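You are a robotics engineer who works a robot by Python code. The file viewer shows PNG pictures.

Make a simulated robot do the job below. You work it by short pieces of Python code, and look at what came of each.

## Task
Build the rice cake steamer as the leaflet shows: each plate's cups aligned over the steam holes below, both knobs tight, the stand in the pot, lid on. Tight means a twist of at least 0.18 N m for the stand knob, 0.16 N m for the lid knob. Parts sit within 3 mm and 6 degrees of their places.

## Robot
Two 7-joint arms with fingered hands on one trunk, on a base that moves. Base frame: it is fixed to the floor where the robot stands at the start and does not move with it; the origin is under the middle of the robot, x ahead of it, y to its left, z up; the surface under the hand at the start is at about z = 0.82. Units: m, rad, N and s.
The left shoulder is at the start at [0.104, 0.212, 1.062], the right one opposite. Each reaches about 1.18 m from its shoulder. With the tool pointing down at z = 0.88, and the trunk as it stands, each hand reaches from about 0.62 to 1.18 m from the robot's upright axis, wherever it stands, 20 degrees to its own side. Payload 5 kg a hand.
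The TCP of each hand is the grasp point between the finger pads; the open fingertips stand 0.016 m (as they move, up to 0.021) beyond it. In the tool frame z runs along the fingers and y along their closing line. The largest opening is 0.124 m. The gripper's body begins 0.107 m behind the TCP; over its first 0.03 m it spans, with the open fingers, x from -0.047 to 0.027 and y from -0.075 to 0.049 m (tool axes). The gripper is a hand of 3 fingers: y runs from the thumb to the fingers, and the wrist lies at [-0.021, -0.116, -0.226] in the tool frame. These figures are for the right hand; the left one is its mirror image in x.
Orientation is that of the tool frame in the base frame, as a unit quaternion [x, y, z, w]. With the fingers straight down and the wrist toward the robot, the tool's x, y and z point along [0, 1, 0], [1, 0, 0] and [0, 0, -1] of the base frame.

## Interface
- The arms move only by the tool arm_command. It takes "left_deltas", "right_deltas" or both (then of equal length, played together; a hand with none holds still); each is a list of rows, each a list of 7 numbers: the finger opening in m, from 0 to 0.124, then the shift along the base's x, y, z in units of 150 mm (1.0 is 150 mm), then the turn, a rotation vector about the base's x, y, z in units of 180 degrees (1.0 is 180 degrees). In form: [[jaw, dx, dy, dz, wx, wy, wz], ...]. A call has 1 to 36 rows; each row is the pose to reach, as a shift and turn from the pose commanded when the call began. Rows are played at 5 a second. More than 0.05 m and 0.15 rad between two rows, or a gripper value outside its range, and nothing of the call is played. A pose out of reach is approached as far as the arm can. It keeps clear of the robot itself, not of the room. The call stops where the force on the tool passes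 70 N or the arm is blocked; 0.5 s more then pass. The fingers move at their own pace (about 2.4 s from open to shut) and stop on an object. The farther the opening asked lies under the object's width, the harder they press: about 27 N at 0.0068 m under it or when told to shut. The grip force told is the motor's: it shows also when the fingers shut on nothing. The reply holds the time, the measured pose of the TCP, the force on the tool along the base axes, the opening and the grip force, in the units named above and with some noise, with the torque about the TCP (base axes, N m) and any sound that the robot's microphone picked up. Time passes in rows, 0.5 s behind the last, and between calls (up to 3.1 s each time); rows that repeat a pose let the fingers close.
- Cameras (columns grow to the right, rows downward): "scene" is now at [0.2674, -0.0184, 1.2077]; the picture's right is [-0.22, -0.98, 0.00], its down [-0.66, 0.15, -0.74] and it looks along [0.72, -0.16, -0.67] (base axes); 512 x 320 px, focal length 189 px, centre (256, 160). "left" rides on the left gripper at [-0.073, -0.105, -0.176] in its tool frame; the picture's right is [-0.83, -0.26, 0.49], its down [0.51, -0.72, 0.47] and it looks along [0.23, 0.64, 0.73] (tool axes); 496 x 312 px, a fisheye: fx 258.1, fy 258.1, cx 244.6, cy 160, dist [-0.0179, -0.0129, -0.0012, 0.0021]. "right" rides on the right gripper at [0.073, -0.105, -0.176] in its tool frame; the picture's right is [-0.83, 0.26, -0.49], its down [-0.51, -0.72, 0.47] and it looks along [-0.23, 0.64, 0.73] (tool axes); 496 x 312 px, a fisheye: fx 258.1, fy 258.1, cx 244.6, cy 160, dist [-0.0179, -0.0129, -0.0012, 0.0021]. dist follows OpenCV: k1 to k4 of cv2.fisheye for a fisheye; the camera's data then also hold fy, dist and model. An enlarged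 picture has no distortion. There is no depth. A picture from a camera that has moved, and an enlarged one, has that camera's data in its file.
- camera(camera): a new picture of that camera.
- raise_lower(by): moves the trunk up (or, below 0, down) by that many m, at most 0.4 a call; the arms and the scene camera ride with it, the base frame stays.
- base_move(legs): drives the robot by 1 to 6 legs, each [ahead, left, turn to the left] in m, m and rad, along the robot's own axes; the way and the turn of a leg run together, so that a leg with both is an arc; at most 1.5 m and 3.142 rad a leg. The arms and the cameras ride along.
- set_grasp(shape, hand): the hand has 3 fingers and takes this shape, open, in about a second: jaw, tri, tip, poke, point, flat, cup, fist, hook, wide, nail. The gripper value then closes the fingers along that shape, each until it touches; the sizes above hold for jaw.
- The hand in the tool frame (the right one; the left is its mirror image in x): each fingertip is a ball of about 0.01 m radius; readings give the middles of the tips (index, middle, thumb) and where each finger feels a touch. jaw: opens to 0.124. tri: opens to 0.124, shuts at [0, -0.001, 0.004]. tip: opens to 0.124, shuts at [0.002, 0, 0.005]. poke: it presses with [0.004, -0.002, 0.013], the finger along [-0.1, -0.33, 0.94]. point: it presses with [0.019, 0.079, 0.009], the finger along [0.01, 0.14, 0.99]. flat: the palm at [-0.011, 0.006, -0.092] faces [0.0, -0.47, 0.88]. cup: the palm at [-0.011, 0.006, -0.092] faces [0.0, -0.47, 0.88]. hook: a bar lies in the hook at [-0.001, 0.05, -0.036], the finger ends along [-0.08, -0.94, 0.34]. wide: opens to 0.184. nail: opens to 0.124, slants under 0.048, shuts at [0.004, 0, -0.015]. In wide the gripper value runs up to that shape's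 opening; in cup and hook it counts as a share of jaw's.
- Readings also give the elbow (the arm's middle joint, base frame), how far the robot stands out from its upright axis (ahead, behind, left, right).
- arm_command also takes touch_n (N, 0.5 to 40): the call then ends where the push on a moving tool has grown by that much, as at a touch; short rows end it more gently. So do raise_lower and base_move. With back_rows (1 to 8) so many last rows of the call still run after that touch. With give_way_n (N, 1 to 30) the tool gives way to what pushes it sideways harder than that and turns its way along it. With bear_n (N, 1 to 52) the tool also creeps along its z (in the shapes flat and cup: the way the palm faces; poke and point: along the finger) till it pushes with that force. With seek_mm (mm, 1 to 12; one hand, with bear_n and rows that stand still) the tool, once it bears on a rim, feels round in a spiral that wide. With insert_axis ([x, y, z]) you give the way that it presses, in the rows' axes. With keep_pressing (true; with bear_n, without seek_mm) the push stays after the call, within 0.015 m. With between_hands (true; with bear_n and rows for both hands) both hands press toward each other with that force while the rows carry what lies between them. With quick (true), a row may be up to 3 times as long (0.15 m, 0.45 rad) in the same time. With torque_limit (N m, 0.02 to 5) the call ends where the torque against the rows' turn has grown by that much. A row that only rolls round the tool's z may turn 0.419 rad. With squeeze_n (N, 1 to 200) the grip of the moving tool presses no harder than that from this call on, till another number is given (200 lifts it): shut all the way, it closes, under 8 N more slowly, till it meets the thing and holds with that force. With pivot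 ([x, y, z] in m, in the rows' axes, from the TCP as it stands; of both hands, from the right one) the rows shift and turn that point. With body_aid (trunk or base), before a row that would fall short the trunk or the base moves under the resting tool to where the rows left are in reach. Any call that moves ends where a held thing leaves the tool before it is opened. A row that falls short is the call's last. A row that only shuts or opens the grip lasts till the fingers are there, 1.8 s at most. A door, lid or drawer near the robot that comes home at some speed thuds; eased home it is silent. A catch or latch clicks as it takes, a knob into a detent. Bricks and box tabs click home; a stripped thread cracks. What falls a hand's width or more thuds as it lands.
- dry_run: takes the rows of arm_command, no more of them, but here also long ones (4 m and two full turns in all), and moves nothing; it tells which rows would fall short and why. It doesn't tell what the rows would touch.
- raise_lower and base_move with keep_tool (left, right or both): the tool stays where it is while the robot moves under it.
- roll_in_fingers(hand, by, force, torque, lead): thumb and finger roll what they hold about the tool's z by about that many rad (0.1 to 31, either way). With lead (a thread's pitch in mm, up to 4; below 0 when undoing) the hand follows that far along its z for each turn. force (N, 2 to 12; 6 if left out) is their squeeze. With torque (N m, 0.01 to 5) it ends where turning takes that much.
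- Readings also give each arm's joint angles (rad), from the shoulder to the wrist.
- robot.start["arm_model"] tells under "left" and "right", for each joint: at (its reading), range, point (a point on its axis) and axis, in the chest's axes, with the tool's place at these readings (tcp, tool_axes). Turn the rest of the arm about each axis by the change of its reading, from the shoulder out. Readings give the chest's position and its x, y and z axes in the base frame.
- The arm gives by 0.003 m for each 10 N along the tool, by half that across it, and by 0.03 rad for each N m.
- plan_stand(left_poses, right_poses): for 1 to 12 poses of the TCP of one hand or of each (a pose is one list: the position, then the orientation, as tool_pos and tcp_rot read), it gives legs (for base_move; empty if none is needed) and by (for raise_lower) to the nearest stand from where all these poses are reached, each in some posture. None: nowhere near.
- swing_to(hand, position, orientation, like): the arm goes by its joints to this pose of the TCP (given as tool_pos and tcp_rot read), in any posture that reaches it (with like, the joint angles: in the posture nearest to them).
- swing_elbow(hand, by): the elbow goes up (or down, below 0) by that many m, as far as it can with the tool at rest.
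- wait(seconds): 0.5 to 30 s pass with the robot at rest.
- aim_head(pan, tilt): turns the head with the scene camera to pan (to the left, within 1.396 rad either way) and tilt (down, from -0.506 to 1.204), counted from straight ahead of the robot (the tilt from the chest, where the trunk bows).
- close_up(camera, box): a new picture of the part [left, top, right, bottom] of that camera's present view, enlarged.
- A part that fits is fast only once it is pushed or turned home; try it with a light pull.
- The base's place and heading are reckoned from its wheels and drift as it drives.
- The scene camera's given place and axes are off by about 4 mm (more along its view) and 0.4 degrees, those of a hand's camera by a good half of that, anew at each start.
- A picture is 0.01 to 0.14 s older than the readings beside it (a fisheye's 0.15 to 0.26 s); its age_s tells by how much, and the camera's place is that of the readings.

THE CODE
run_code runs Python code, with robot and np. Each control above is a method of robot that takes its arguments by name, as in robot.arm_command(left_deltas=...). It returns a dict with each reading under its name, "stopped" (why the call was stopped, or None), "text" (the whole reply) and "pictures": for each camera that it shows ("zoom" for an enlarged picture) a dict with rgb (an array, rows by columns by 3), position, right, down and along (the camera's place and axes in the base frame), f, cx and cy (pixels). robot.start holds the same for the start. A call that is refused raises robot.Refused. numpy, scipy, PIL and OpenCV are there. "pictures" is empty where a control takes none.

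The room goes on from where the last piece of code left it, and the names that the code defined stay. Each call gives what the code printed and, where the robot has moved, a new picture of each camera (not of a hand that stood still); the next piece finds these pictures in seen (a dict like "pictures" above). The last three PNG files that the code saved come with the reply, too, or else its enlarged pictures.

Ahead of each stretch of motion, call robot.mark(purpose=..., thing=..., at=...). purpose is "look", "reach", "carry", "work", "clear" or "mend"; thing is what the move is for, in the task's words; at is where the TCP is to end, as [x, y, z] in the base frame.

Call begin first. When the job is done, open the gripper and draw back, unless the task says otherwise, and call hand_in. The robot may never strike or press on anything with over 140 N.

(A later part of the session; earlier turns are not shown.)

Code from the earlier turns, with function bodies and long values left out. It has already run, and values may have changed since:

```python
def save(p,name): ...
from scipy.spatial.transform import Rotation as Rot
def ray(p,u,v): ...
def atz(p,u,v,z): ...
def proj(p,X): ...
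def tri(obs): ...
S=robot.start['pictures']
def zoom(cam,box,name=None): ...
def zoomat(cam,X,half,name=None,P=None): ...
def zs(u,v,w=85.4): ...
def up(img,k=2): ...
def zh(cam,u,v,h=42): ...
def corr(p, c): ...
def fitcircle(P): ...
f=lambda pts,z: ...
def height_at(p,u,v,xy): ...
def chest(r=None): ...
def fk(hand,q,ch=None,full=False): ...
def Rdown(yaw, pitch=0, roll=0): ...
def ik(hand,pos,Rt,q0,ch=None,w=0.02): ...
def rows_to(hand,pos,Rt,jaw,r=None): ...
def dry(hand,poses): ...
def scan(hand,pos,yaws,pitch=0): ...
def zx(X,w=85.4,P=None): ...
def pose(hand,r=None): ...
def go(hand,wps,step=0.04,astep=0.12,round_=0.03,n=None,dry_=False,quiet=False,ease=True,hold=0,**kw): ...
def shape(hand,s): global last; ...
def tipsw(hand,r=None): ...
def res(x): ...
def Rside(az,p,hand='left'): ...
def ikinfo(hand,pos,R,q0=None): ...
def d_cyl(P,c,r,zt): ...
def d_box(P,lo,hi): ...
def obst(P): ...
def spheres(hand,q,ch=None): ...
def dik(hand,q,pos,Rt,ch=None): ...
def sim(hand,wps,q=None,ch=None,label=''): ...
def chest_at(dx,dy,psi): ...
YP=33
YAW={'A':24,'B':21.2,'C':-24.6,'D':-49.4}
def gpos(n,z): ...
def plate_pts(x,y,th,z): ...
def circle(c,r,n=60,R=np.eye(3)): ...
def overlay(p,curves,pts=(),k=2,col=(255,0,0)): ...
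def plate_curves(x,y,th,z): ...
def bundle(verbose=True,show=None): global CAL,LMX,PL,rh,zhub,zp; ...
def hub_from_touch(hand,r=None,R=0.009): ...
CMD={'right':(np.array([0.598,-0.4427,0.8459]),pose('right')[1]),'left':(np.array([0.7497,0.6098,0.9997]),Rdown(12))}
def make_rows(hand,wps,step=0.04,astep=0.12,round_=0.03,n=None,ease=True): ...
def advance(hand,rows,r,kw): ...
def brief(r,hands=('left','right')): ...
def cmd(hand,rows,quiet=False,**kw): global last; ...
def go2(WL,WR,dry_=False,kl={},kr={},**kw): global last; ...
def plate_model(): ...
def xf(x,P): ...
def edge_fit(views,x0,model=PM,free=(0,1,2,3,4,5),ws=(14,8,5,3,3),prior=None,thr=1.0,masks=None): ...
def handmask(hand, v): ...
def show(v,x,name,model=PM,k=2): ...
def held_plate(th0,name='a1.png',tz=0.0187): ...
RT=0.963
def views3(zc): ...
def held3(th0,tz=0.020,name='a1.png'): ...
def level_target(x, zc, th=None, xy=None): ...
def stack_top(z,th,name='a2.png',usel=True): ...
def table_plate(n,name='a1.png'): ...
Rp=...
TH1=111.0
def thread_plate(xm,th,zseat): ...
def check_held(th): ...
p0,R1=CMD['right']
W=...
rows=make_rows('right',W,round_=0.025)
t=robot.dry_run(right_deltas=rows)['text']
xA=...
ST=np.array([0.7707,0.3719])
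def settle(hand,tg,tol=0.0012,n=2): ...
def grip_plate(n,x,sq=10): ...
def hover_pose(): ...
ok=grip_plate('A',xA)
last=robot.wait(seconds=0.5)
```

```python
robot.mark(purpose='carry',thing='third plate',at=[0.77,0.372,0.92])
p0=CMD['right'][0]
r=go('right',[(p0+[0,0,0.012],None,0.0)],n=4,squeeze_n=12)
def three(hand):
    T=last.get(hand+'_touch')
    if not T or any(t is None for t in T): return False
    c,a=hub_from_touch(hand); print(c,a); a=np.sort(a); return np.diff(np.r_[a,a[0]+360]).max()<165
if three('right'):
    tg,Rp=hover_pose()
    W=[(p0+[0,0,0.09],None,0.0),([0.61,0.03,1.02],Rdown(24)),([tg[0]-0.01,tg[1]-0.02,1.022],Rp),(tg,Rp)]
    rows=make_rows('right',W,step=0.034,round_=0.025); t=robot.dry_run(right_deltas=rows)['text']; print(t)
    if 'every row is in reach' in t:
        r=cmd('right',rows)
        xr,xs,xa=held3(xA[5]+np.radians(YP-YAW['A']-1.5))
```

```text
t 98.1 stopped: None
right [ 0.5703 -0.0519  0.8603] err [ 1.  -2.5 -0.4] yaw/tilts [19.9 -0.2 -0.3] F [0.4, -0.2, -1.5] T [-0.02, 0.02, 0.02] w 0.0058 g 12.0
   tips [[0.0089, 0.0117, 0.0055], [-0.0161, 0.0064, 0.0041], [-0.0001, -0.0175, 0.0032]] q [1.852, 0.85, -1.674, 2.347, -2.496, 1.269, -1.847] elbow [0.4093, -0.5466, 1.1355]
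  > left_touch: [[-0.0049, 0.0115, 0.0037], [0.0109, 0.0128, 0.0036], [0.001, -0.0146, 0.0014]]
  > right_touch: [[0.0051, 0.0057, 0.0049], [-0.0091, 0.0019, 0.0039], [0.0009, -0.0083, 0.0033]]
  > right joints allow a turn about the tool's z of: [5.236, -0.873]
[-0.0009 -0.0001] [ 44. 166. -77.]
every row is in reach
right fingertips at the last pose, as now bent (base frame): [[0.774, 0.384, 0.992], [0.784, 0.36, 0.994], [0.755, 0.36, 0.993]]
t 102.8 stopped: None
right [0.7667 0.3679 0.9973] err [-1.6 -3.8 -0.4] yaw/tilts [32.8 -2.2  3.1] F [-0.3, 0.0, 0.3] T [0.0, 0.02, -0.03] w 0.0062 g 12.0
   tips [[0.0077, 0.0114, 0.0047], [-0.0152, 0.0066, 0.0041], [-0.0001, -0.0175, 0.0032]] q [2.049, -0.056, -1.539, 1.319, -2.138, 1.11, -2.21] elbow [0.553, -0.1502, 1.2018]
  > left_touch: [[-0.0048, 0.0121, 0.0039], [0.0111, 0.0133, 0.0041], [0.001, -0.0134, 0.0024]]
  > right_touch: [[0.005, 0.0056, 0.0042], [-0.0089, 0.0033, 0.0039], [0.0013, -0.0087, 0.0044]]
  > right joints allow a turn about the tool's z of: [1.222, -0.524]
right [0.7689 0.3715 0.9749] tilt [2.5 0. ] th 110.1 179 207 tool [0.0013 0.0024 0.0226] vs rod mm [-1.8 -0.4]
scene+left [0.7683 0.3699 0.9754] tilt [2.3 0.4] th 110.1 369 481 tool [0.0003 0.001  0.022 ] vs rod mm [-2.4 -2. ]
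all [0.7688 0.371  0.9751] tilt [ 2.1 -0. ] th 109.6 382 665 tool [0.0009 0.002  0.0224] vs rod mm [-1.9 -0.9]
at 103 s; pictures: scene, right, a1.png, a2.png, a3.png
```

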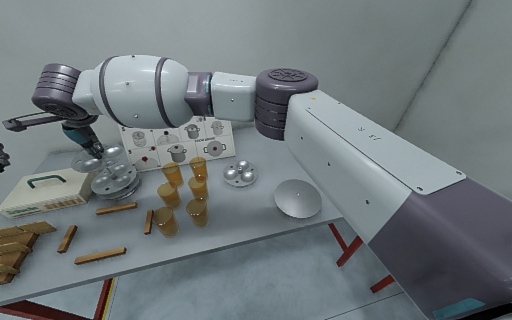

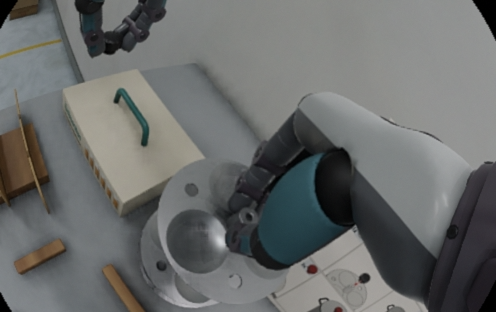

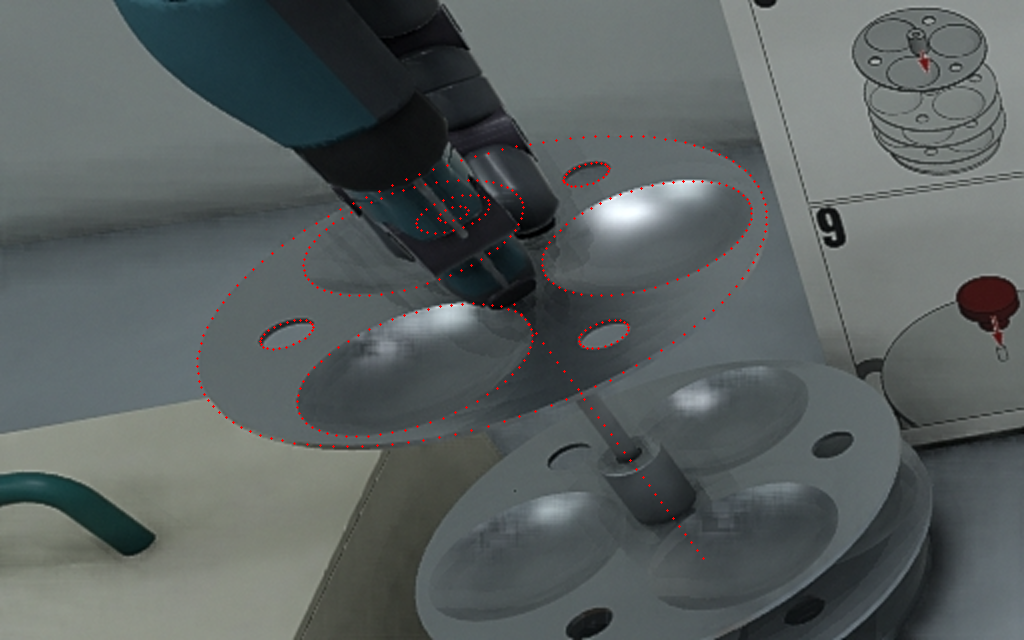

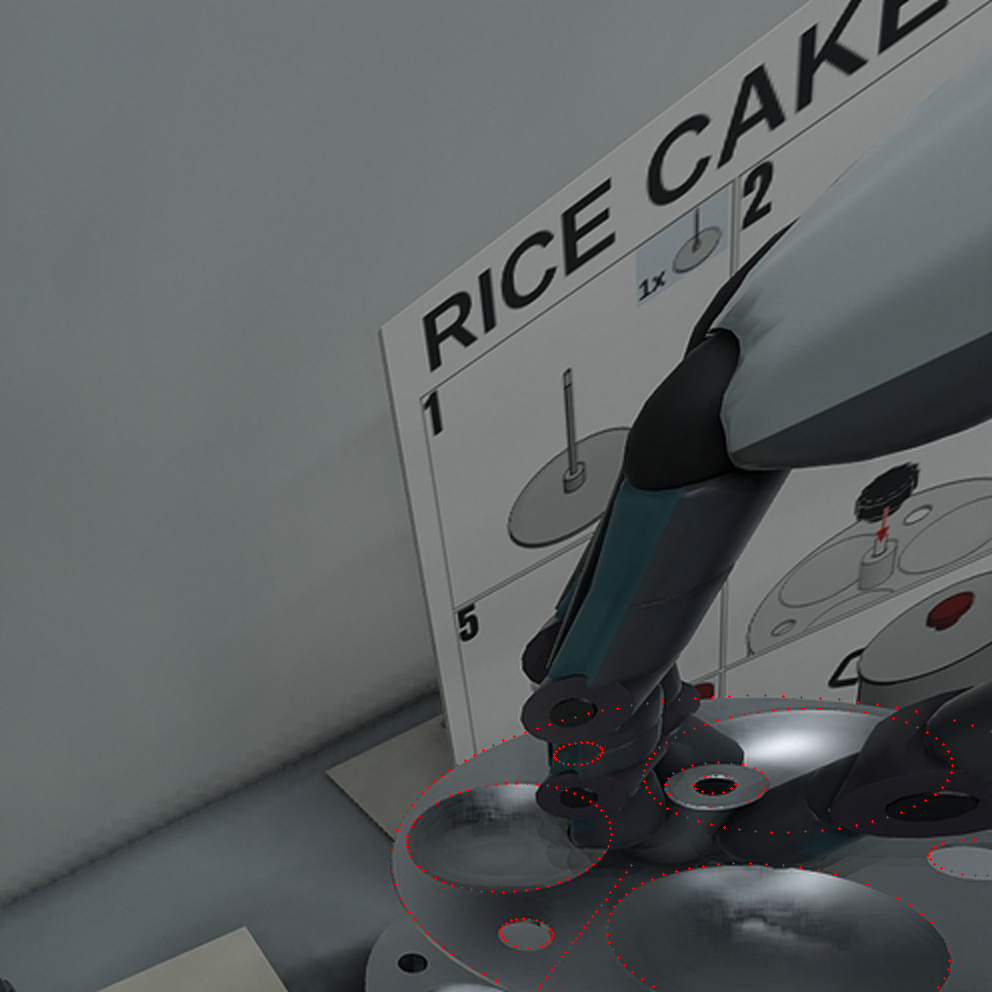

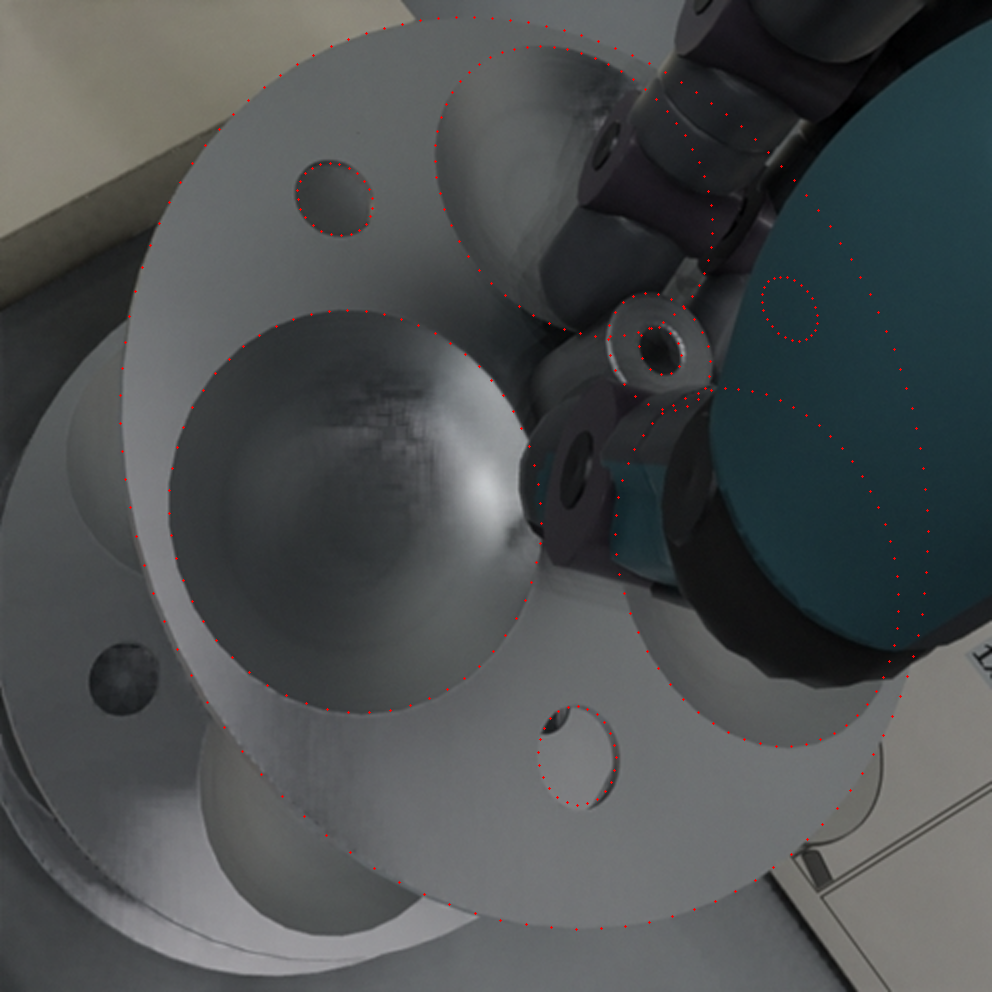

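```python
def camR(p):
    R=np.c_[p['right'],p['down'],p['along']]; U,_,Vt=np.linalg.svd(R); return U@Vt
TC={}
for h in ['left','right']:
    pp,RR=pose(h,robot.start); c=S[h]; TC[h]=(RR.T@(c['position']-pp),RR.T@camR(c))
print(TC['right'][0],TC['left'][0])
def fresh(hand,p=None):
    c=p or robot.camera(camera=hand)['pictures'][hand]; R=camR(c)@TC[hand][1].T; return c['position']-R@TC[hand][0],R
print(fresh('right')[0],fresh('right')[0],pose('right')[0],CMD['right'][0])
```

```text
[ 0.0729 -0.1045 -0.1772] [-0.0728 -0.1035 -0.175 ]
[0.7676 0.3705 0.9958] [0.7676 0.3705 0.9958] [0.7667 0.3679 0.9973] [0.7683 0.3717 0.9977]
at 103 s; pictures: none, as the robot has not moved
```

```python
def level_target(x,zc,th=None,xy=None):
    pp,RR=fresh('right'); Rc=Rot.from_rotvec([x[3],x[4],0]).as_matrix().T
    if th is not None:
        d=(th-np.degrees(x[5])+60)%120-60; Rc=Rot.from_euler('z',d,degrees=True).as_matrix()@Rc
    xy=ST if xy is None else xy
    e=(pp-CMD['right'][0])*0.5
    return np.r_[xy,zc]+Rc@(pp-x[:3])-e,Rc@RR
out=thread_plate(xr*0.5+xs*0.5,TH1,0.8457+0.052)
print(out is not None)
x=check_held(TH1)
```

```text
t 109.3 stopped: stopped in row 12 (right hand): the force on the tool changed by as much as was asked; the commanded pose now lies on the row's line, as far along as the tool got
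right [0.7715 0.3713 0.9198] err [0. 0. 0.] yaw/tilts [33.8 -2.7  0.6] F [0.4, 0.5, 0.4] T [0.01, 0.01, 0.0] w 0.0071 g 12.2
   tips [[0.0077, 0.0114, 0.0047], [-0.0154, 0.0066, 0.004], [-0.0002, -0.0189, 0.0033]] q [1.983, -0.082, -1.614, 1.272, -2.197, 1.052, -2.215] elbow [0.5474, -0.1399, 1.1715]
  > left_touch: [[-0.0047, 0.0121, 0.0043], [0.011, 0.0134, 0.0038], [0.0009, -0.0137, 0.0024]]
  > right_touch: [[0.0052, 0.006, 0.0047], [-0.0091, 0.0041, 0.0038], [0.0017, -0.0088, 0.0043]]
  > right joints allow a turn about the tool's z of: [1.222, -0.524]
  > stopped in row 12 (right hand): the force on the tool changed by as much as was asked; the commanded pose now lies on the row's line, as far along as the tool got
True
[0.7712 0.3703 0.8986] [-0.0498 -0.0995] 110.40873476182435 375 495
at 109 s; pictures: scene, right, a1.png, a2.png
```

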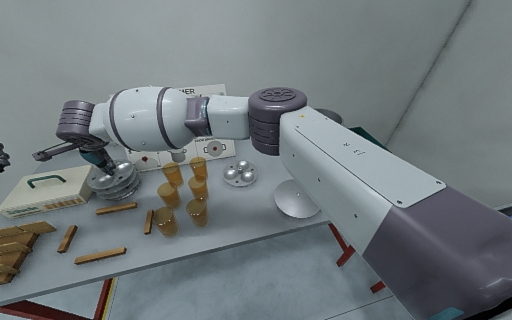

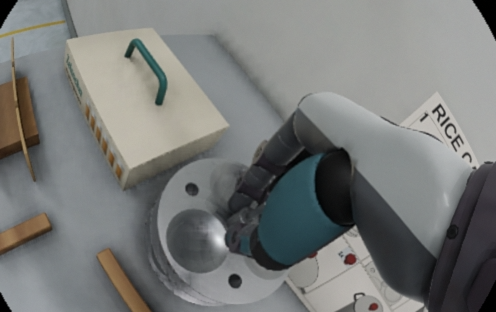

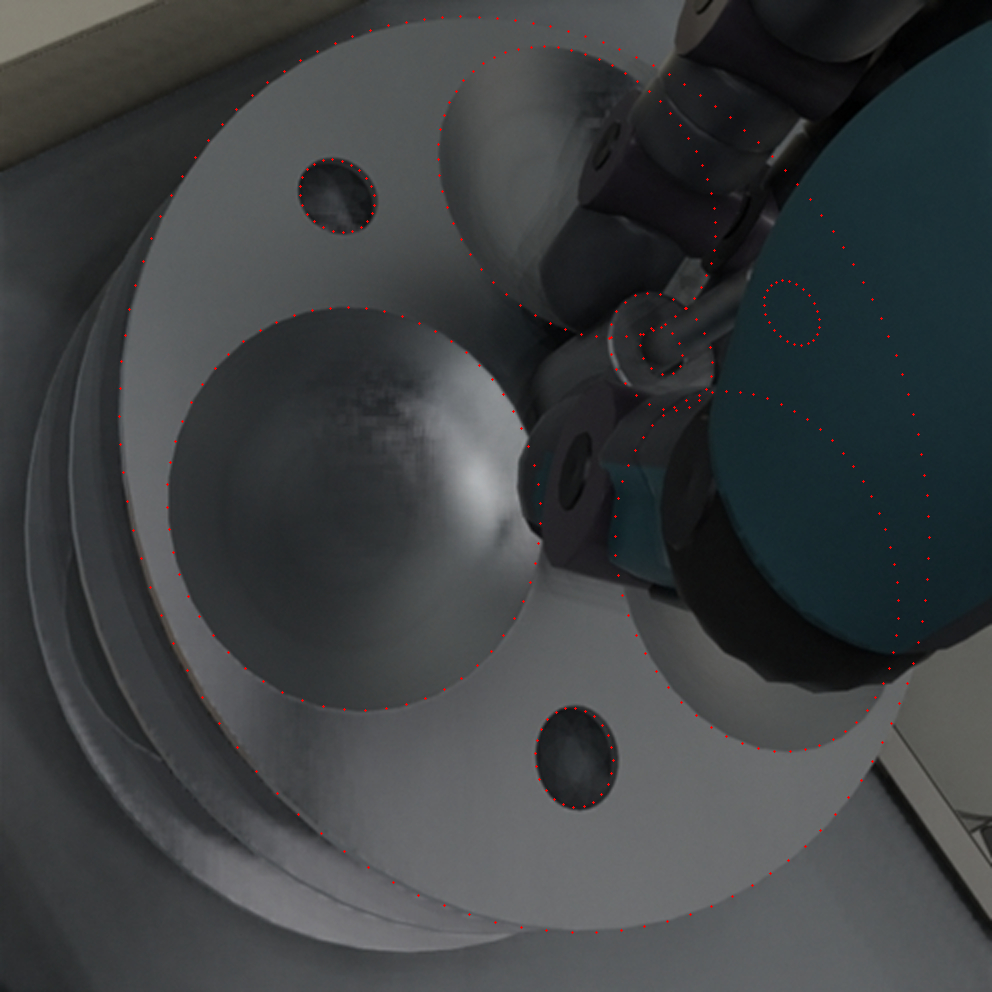

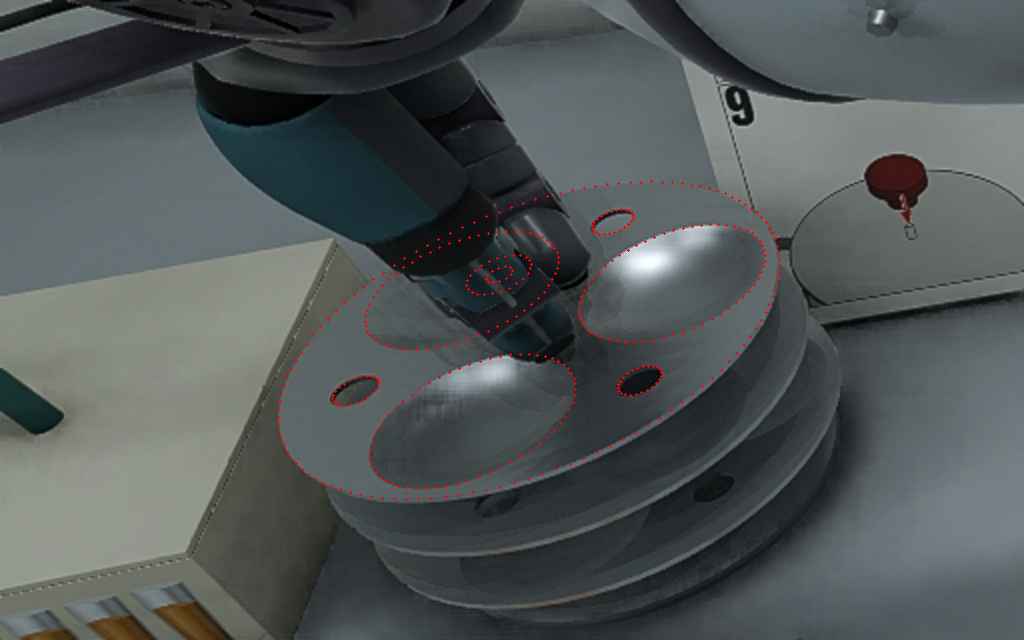

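```python
YAW['B']=17.0
robot.mark(purpose='clear',thing='third plate',at=[0.771,0.371,1.0])
r=cmd('right',[[0.04,0,0,0,0,0,0]],quiet=True)
p0,R1=CMD['right']; ST=np.array([0.7708,0.371])
robot.mark(purpose='reach',thing='fourth plate',at=[float(v) for v in gpos('B',0.8485)])
W=[(p0+[0,0,0.05],R1,0.045),(p0+[0,0,0.10],Rdown(YP),0.045),([0.755,0.10,1.01],Rdown(24)),(gpos('B',0.96),Rdown(YAW['B']),0.04),(gpos('B',0.875),Rdown(YAW['B']),0.04)]
sim('right',W)
rows=make_rows('right',W,round_=0.025); t=robot.dry_run(right_deltas=rows)['text']; print(t)
if 'every row is in reach' in t:
    r=cmd('right',rows)
    x3=stack_top(0.898,110.4)
    xB=table_plate('B')
    print(fresh('right')[0]-CMD['right'][0])
```

```text
[0.772 0.371 0.97 ] err 0.0000 dq 0.03 margin 0.32 j1 elbow [ 0.55 -0.14  1.2 ] q [ 2.04 -0.08 -1.58  1.28 -2.14  1.1  -2.24] {}
 [0.772 0.371 1.02 ] err 0.0000 dq 0.05 margin 0.30 j1 elbow [ 0.55 -0.13  1.22] q [ 2.09 -0.1  -1.52  1.24 -2.04  1.16 -2.29] {}
 [0.755 0.1   1.01 ] err 0.0000 dq 0.08 margin 0.36 j1 elbow [ 0.52 -0.39  1.22] q [ 2.08  0.45 -1.54  1.79 -2.09  1.23 -2.13] {}
 [ 0.744 -0.071  0.96 ] err 0.0000 dq 0.06 margin 0.55 j3 elbow [ 0.44 -0.52  1.2 ] q [ 2.02  0.78 -1.57  1.97 -2.16  1.17 -2.13] {}
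 [ 0.744 -0.071  0.875] err 0.0000 dq 0.05 margin 0.55 j3 elbow [ 0.44 -0.52  1.15] q [ 1.91  0.76 -1.62  1.94 -2.3   1.09 -2.09] {}
every row is in reach
right fingertips at the last pose, as now bent (base frame): [[0.769, -0.056, 0.87], [0.776, -0.078, 0.869], [0.713, -0.081, 0.871]]
t 115.1 stopped: None
right [ 0.7426 -0.0709  0.8753] err [-1.4  0.4  0.3] yaw/tilts [17.   0.1  0.2] F [-0.4, 0.4, 0.5] T [0.0, 0.02, 0.0] w 0.0401 g 0.1
   tips [[0.0072, 0.0295, 0.005], [-0.0163, 0.0286, 0.0046], [0.0003, -0.0315, 0.0028]] q [1.92, 0.768, -1.621, 1.941, -2.292, 1.087, -2.082] elbow [0.4394, -0.5183, 1.1555]
  > left_touch: [[-0.0031, 0.0124, 0.0046], [0.0122, 0.0123, 0.0045], [0.0012, -0.0136, 0.0025]]
  > right joints allow a turn about the tool's z of: [5.411, -0.524]
stack top [0.7709 0.3713 0.8977] tilt [ 0.  -0.3] th 110.3 486 743
B [ 0.7447 -0.0736  0.8278] 36.7 206 243 vs prior [ 0.0003 -0.0009]
[-0.0006 -0.0003 -0.0006]
at 115 s; pictures: scene, right, a2.png, a1.png
```

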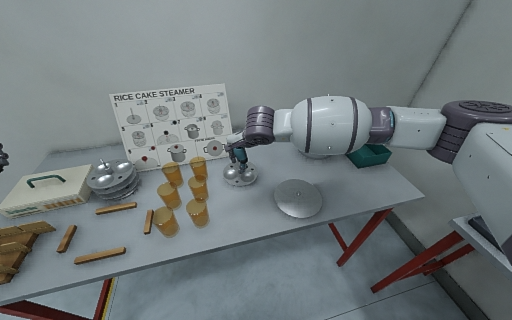

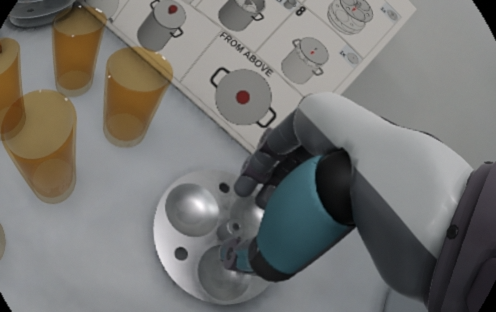

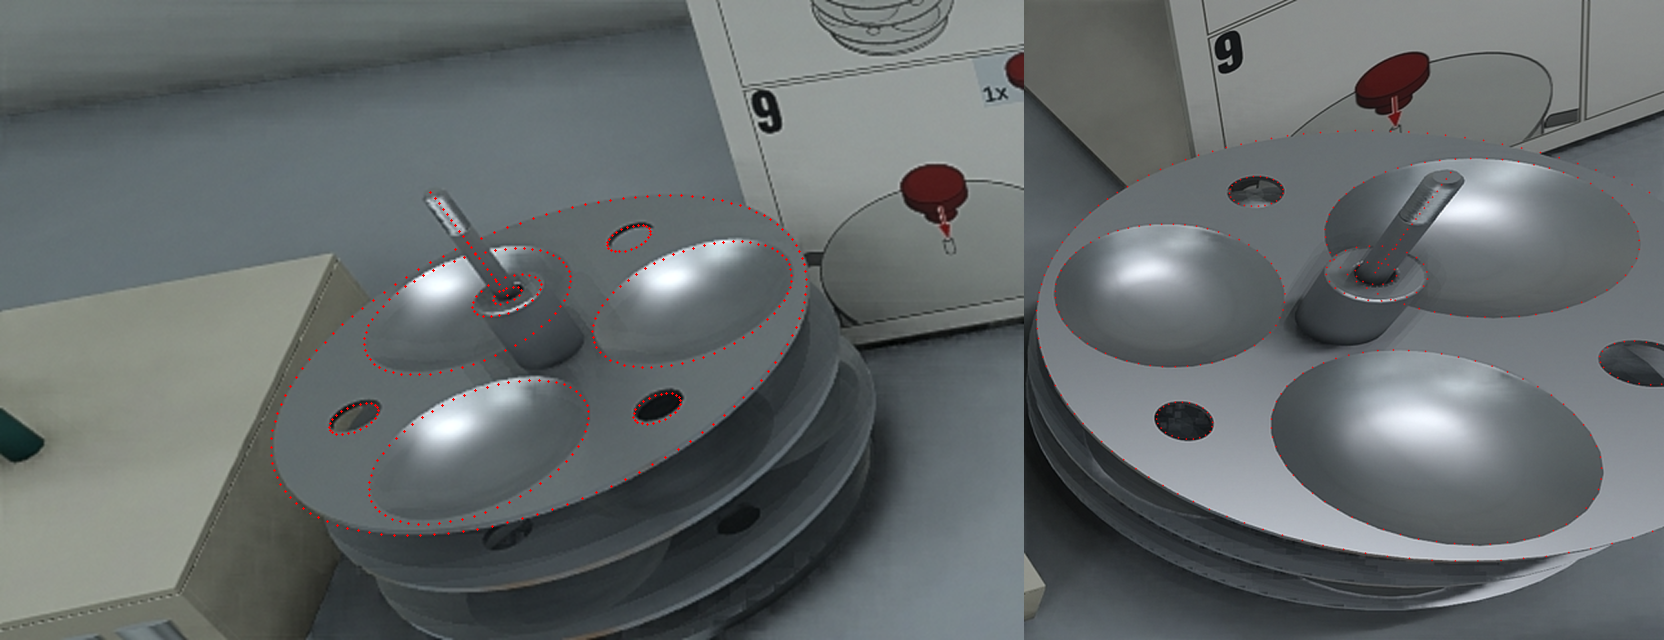

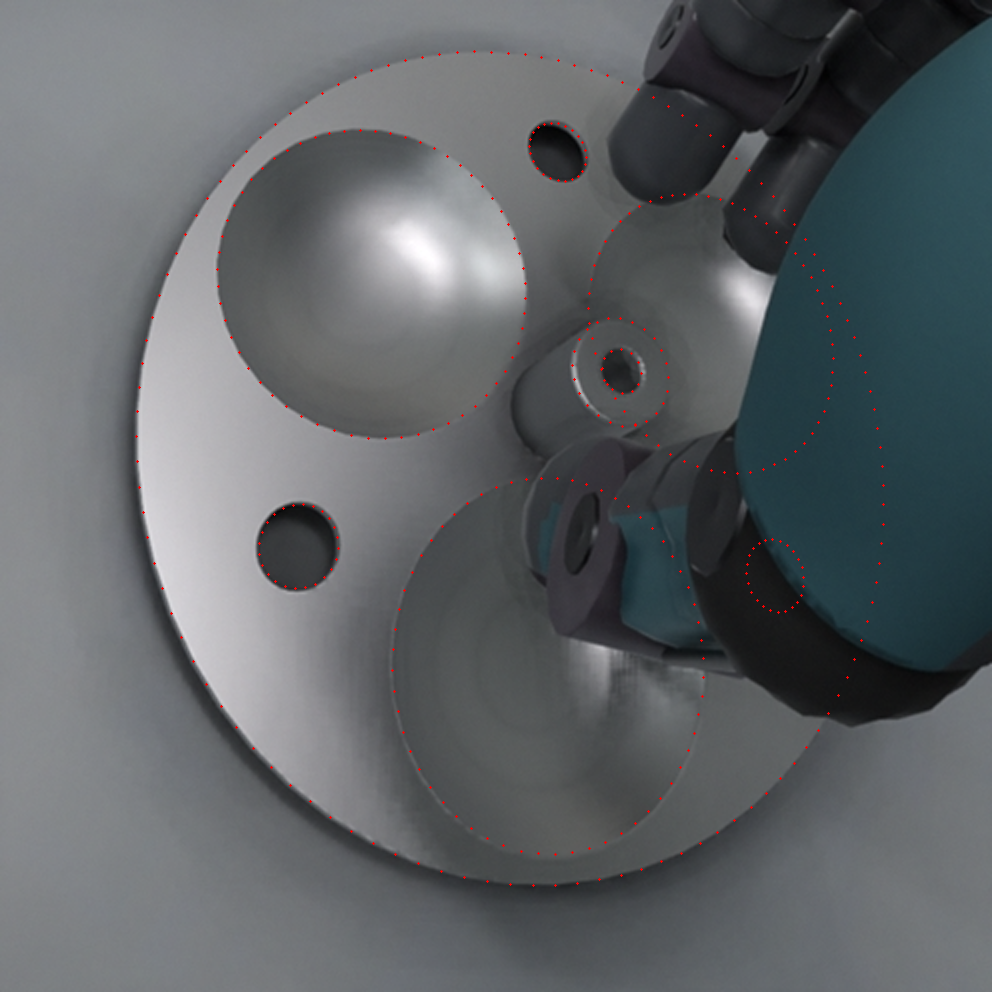

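```python
ST=np.array([0.771,0.3711])
R=Rdown(YAW['B']); tg=np.r_[xB[:2],0.8486]-R@np.array([-0.0012,0,0])+[0.0005,0.0002,0]
r=go('right',[(tg,R,0.027)],n=6,quiet=True)
r=cmd('right',[[0.0,0,0,0,0,0,0]]*2,squeeze_n=11)
if three('right'):
    robot.mark(purpose='carry',thing='fourth plate',at=[0.771,0.371,0.945])
    p0=CMD['right'][0]; Rp=Rot.from_rotvec(np.radians([2.2,-2.0,0])).as_matrix()@Rdown(YP); tg=np.r_[ST,RT+0.014]-Rp@np.array([-0.0012,0.0008,0.021])
    W=[(p0+[0,0,0.09],None,0.0),([0.75,0.01,1.02],Rdown(22)),([tg[0]-0.002,tg[1]-0.02,1.022],Rp),(tg,Rp)]
    rows=make_rows('right',W,step=0.034,round_=0.025); t=robot.dry_run(right_deltas=rows)['text']; print(t)
    if 'every row is in reach' in t:
        r=cmd('right',rows)
        xr,xs,xa=held3(xB[5]+np.radians(YP-YAW['B']-1.5))
```

```text
t 118.4 stopped: None
right [ 0.7454 -0.0737  0.8476] err [ 0.6 -1.5 -1. ] yaw/tilts [16.8  0.1  0.2] F [-0.2, 0.2, 0.3] T [0.01, -0.02, 0.0] w 0.0061 g 8.0
   tips [[0.0092, 0.0153, 0.0047], [-0.0158, 0.0086, 0.0039], [0.0001, -0.0149, 0.0022]] q [1.881, 0.764, -1.632, 1.922, -2.334, 1.059, -2.073] elbow [0.4403, -0.5178, 1.1397]
  > left_mean force: [0.01, -0.14, 0.02]
  > left_touch: [[-0.0039, 0.0122, 0.0044], [0.0111, 0.0123, 0.0034], [0.0007, -0.0148, 0.002]]
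  > right_mean force: [0.02, -0.05, -0.04]
  > right_touch: [[0.0038, 0.0098, 0.0052], [-0.0088, 0.0067, 0.0037], [-0.0006, -0.0065, 0.0033]]
  > right joints allow a turn about the tool's z of: [5.411, -0.524]
[-0.001   0.0023] [ 57. 151. -87.]
every row is in reach
right fingertips at the last pose, as now bent (base frame): [[0.776, 0.386, 0.993], [0.784, 0.362, 0.994], [0.756, 0.362, 0.994]]
t 123.1 stopped: None
right [0.7684 0.3713 0.9977] err [-0.5  0.4 -0.2] yaw/tilts [32.7 -1.8  2. ] F [0.5, -0.4, -0.8] T [0.0, -0.02, -0.03] w 0.0055 g 10.4
   tips [[0.0073, 0.014, 0.0059], [-0.0158, 0.0086, 0.0039], [0.0001, -0.0139, 0.0035]] q [2.051, -0.07, -1.545, 1.295, -2.119, 1.115, -2.225] elbow [0.5518, -0.1422, 1.2094]
  > left_touch: [[-0.0046, 0.0118, 0.0041], [0.011, 0.0117, 0.0036], [0.0015, -0.0143, 0.0014]]
  > right_touch: [[0.004, 0.01, 0.005], [-0.0089, 0.0059, 0.0034], [-0.0009, -0.0057, 0.0042]]
  > right joints allow a turn about the tool's z of: [1.222, -0.524]
right [0.7743 0.3729 0.9787] tilt [-1.3 -0.8] th 55.4 162 202 tool [-0.0021  0.005   0.0193] vs rod mm [3.3 1.8]
scene+left [0.7723 0.3725 0.9787] tilt [-1.5 -1. ] th 55.3 349 495 tool [-0.0014  0.0031  0.0192] vs rod mm [1.3 1.4]
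all [0.7743 0.373  0.9781] tilt [-1.1 -0.6] th 55.5 438 667 tool [-0.002   0.005   0.0198] vs rod mm [3.3 1.9]
at 123 s; pictures: scene, right, a1.png, a2.png, a3.png
```

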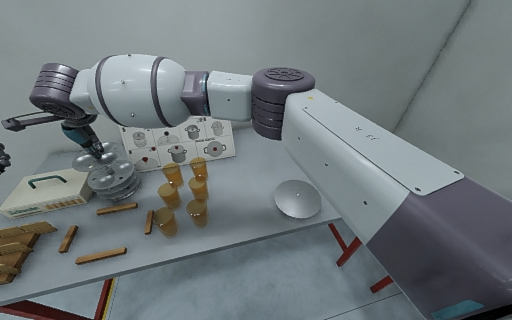

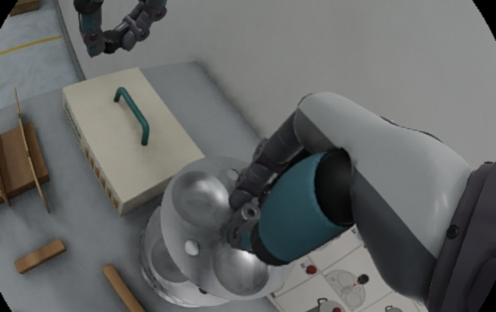

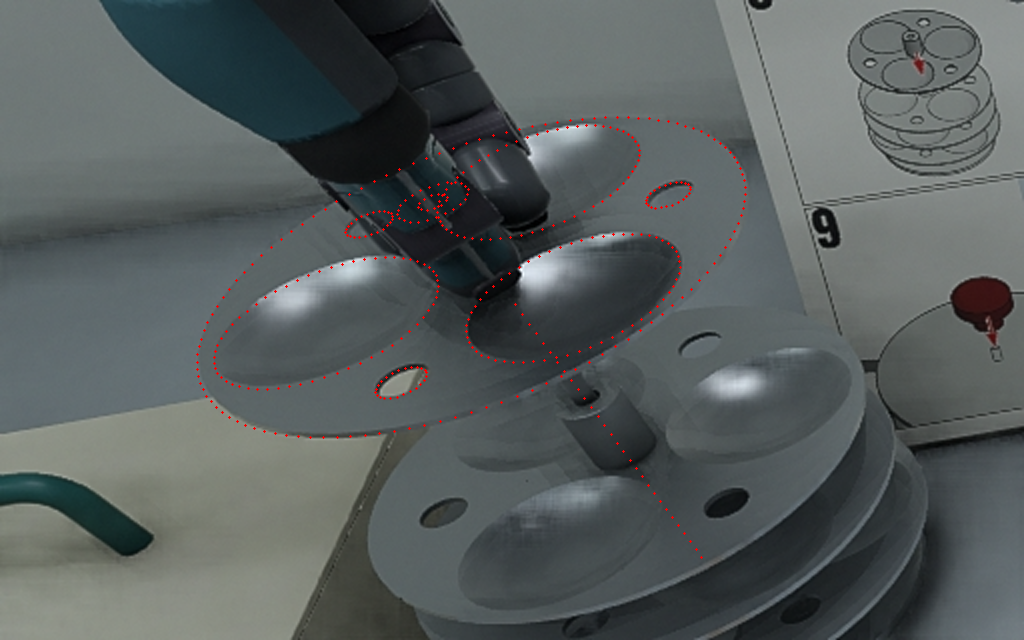

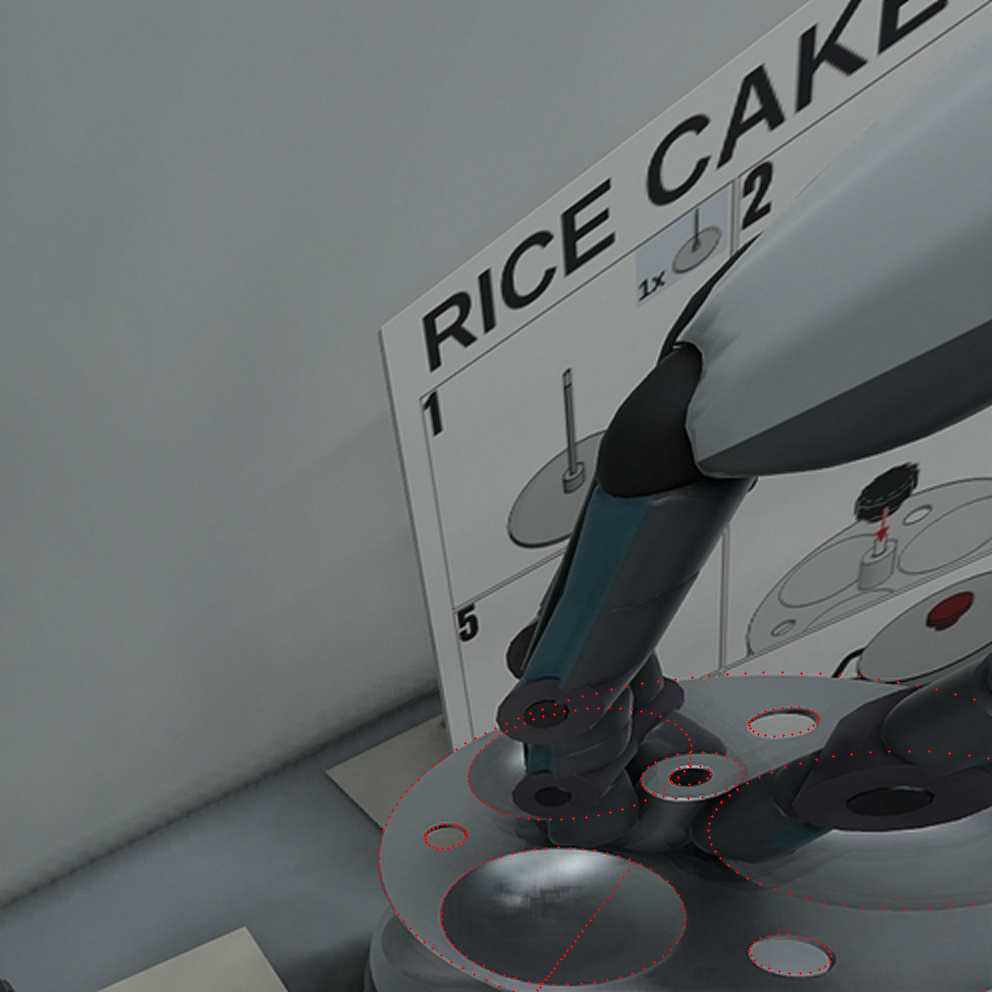

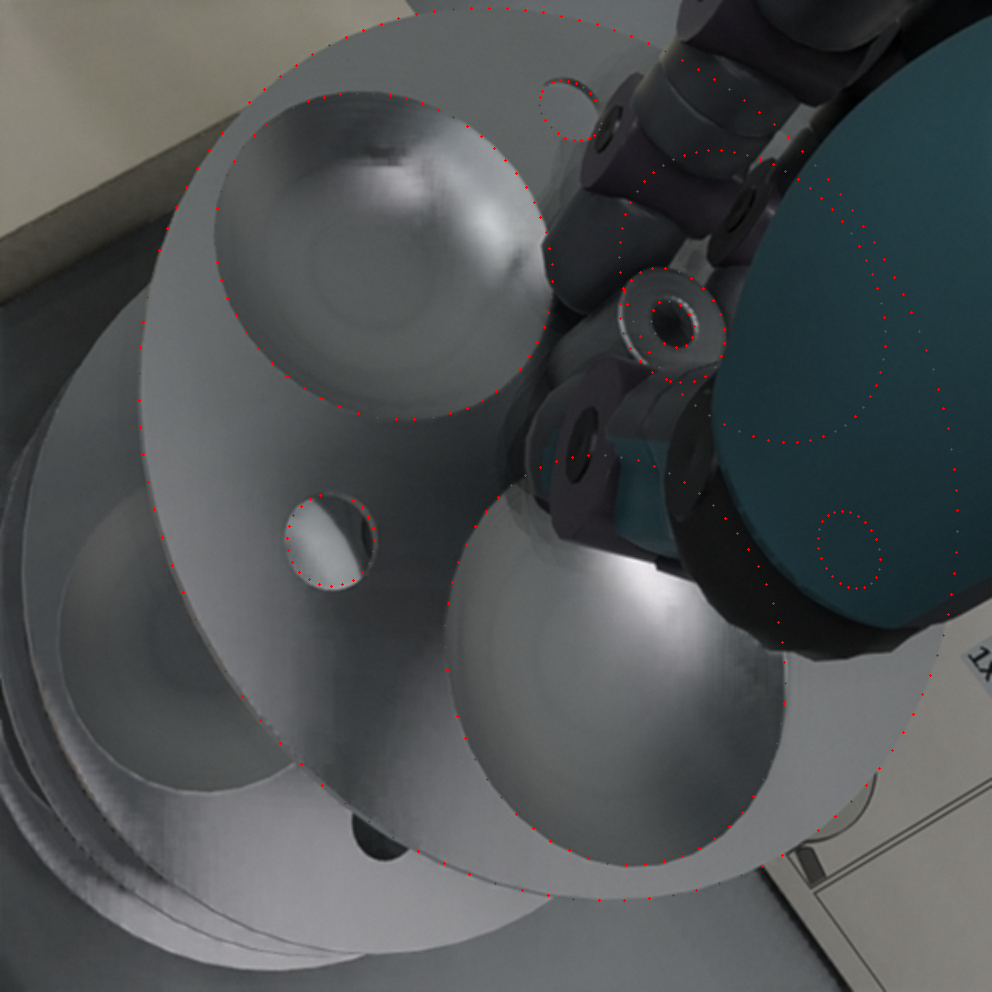

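```python
out=thread_plate(xr*0.4+xs*0.6,51.3,0.8457+0.078)
print(out is not None)
x=check_held(51.3)
```

```text
t 127.4 stopped: stopped in row 2 (right hand): the force on the tool changed by as much as was asked; the commanded pose now lies on the row's line, as far along as the tool got
right [0.7665 0.368  0.9668] err [0. 0. 0.] yaw/tilts [28.5 -0.9  3.3] F [0.7, -0.4, -0.8] T [0.04, 0.0, -0.01] w 0.0051 g 10.8
   tips [[0.0083, 0.0141, 0.0048], [-0.0152, 0.0088, 0.0043], [-0.0001, -0.0134, 0.0037]] q [2.018, -0.066, -1.569, 1.306, -2.166, 1.117, -2.122] elbow [0.5525, -0.1422, 1.1932]
  > left_touch: [[-0.0047, 0.0118, 0.0038], [0.0122, 0.0124, 0.0042], [0.0016, -0.0147, 0.0029]]
  > right_touch: [[0.0037, 0.0103, 0.0049], [-0.0088, 0.0065, 0.0045], [-0.0004, -0.0064, 0.0036]]
  > right joints allow a turn about the tool's z of: [1.222, -0.524]
  > stopped in row 2 (right hand): the force on the tool changed by as much as was asked; the commanded pose now lies on the row's line, as far along as the tool got
True
[0.7697 0.3714 0.9459] [2.5575 1.1275] 51.45507142658304 254 467
at 127 s; pictures: scene, right, a1.png, a2.png
```

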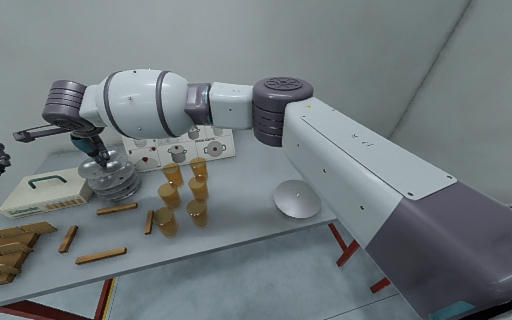

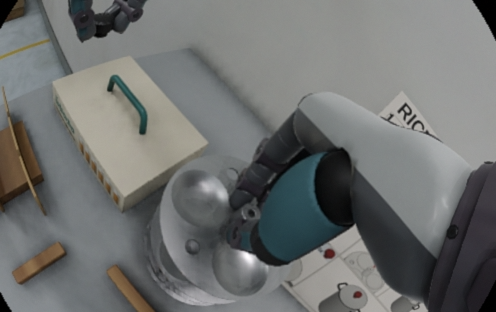

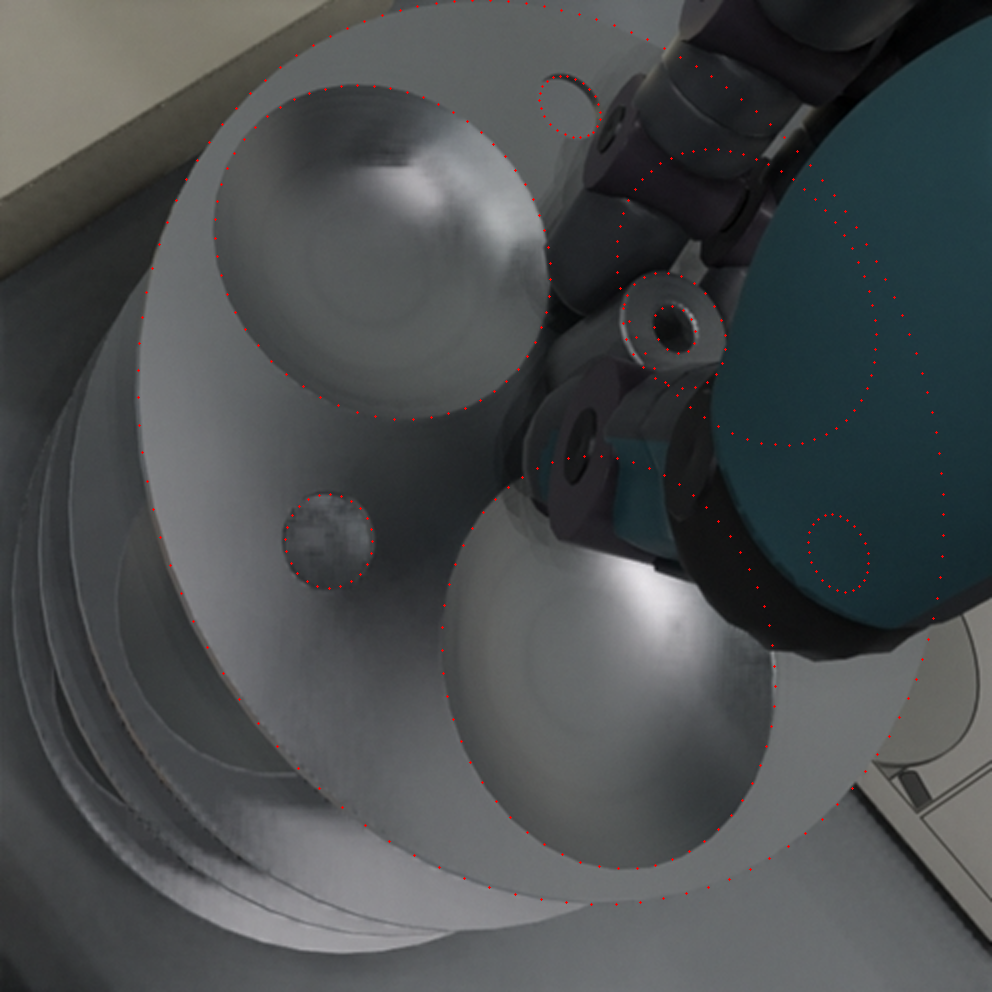

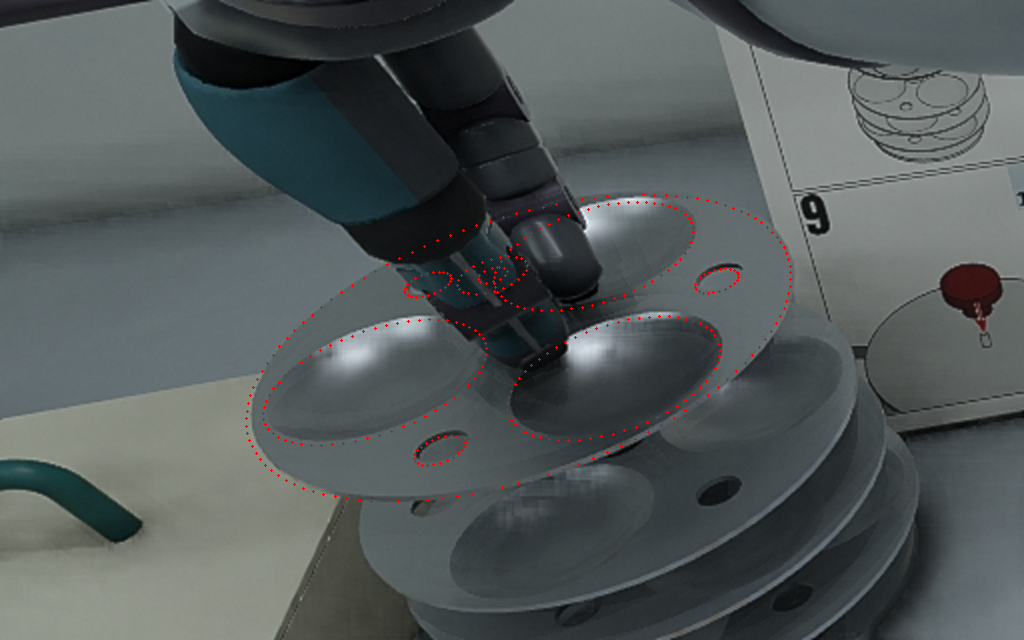

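```python
P1,R1=level_target(x,0.944,51.3,xy=ST*0.7+x[:2]*0.3); print(P1,CMD['right'][0])
r=go('right',[(P1,R1),(P1+[0,0,0.9237-0.006-0.944],R1)],step=0.003,astep=0.02,round_=0,ease=False,touch_n=3.5)
x=check_held(51.3)
```

```text
[0.7669 0.3694 0.9636] [0.7665 0.368  0.9668]
t 130.5 stopped: stopped in row 12 (right hand): the force on the tool changed by as much as was asked; the commanded pose now lies on the row's line, as far along as the tool got
right [0.7675 0.3703 0.9434] err [0. 0. 0.] yaw/tilts [28.6 -1.5  1. ] F [-0.2, 0.7, 0.9] T [-0.01, 0.0, 0.02] w 0.0082 g 11.2
   tips [[0.0089, 0.0138, 0.0039], [-0.0162, 0.0098, 0.0038], [-0.0013, -0.0151, 0.003]] q [2.005, -0.091, -1.602, 1.279, -2.189, 1.119, -2.124] elbow [0.5471, -0.1292, 1.1879]
  > left_touch: [[-0.0045, 0.0123, 0.0044], [0.0116, 0.0126, 0.0038], [0.0008, -0.013, 0.0038]]
  > right_touch: [[0.0039, 0.0091, 0.0039], [-0.0087, 0.0061, 0.0043], [-0.0015, -0.0058, 0.0023]]
  > right joints allow a turn about the tool's z of: [1.047, -0.524]
  > stopped in row 12 (right hand): the force on the tool changed by as much as was asked; the commanded pose now lies on the row's line, as far along as the tool got
[0.7712 0.3715 0.9239] [ 0.1452 -0.1259] 53.34051043753501 354 479
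at 130 s; pictures: scene, right, a1.png, a2.png
```

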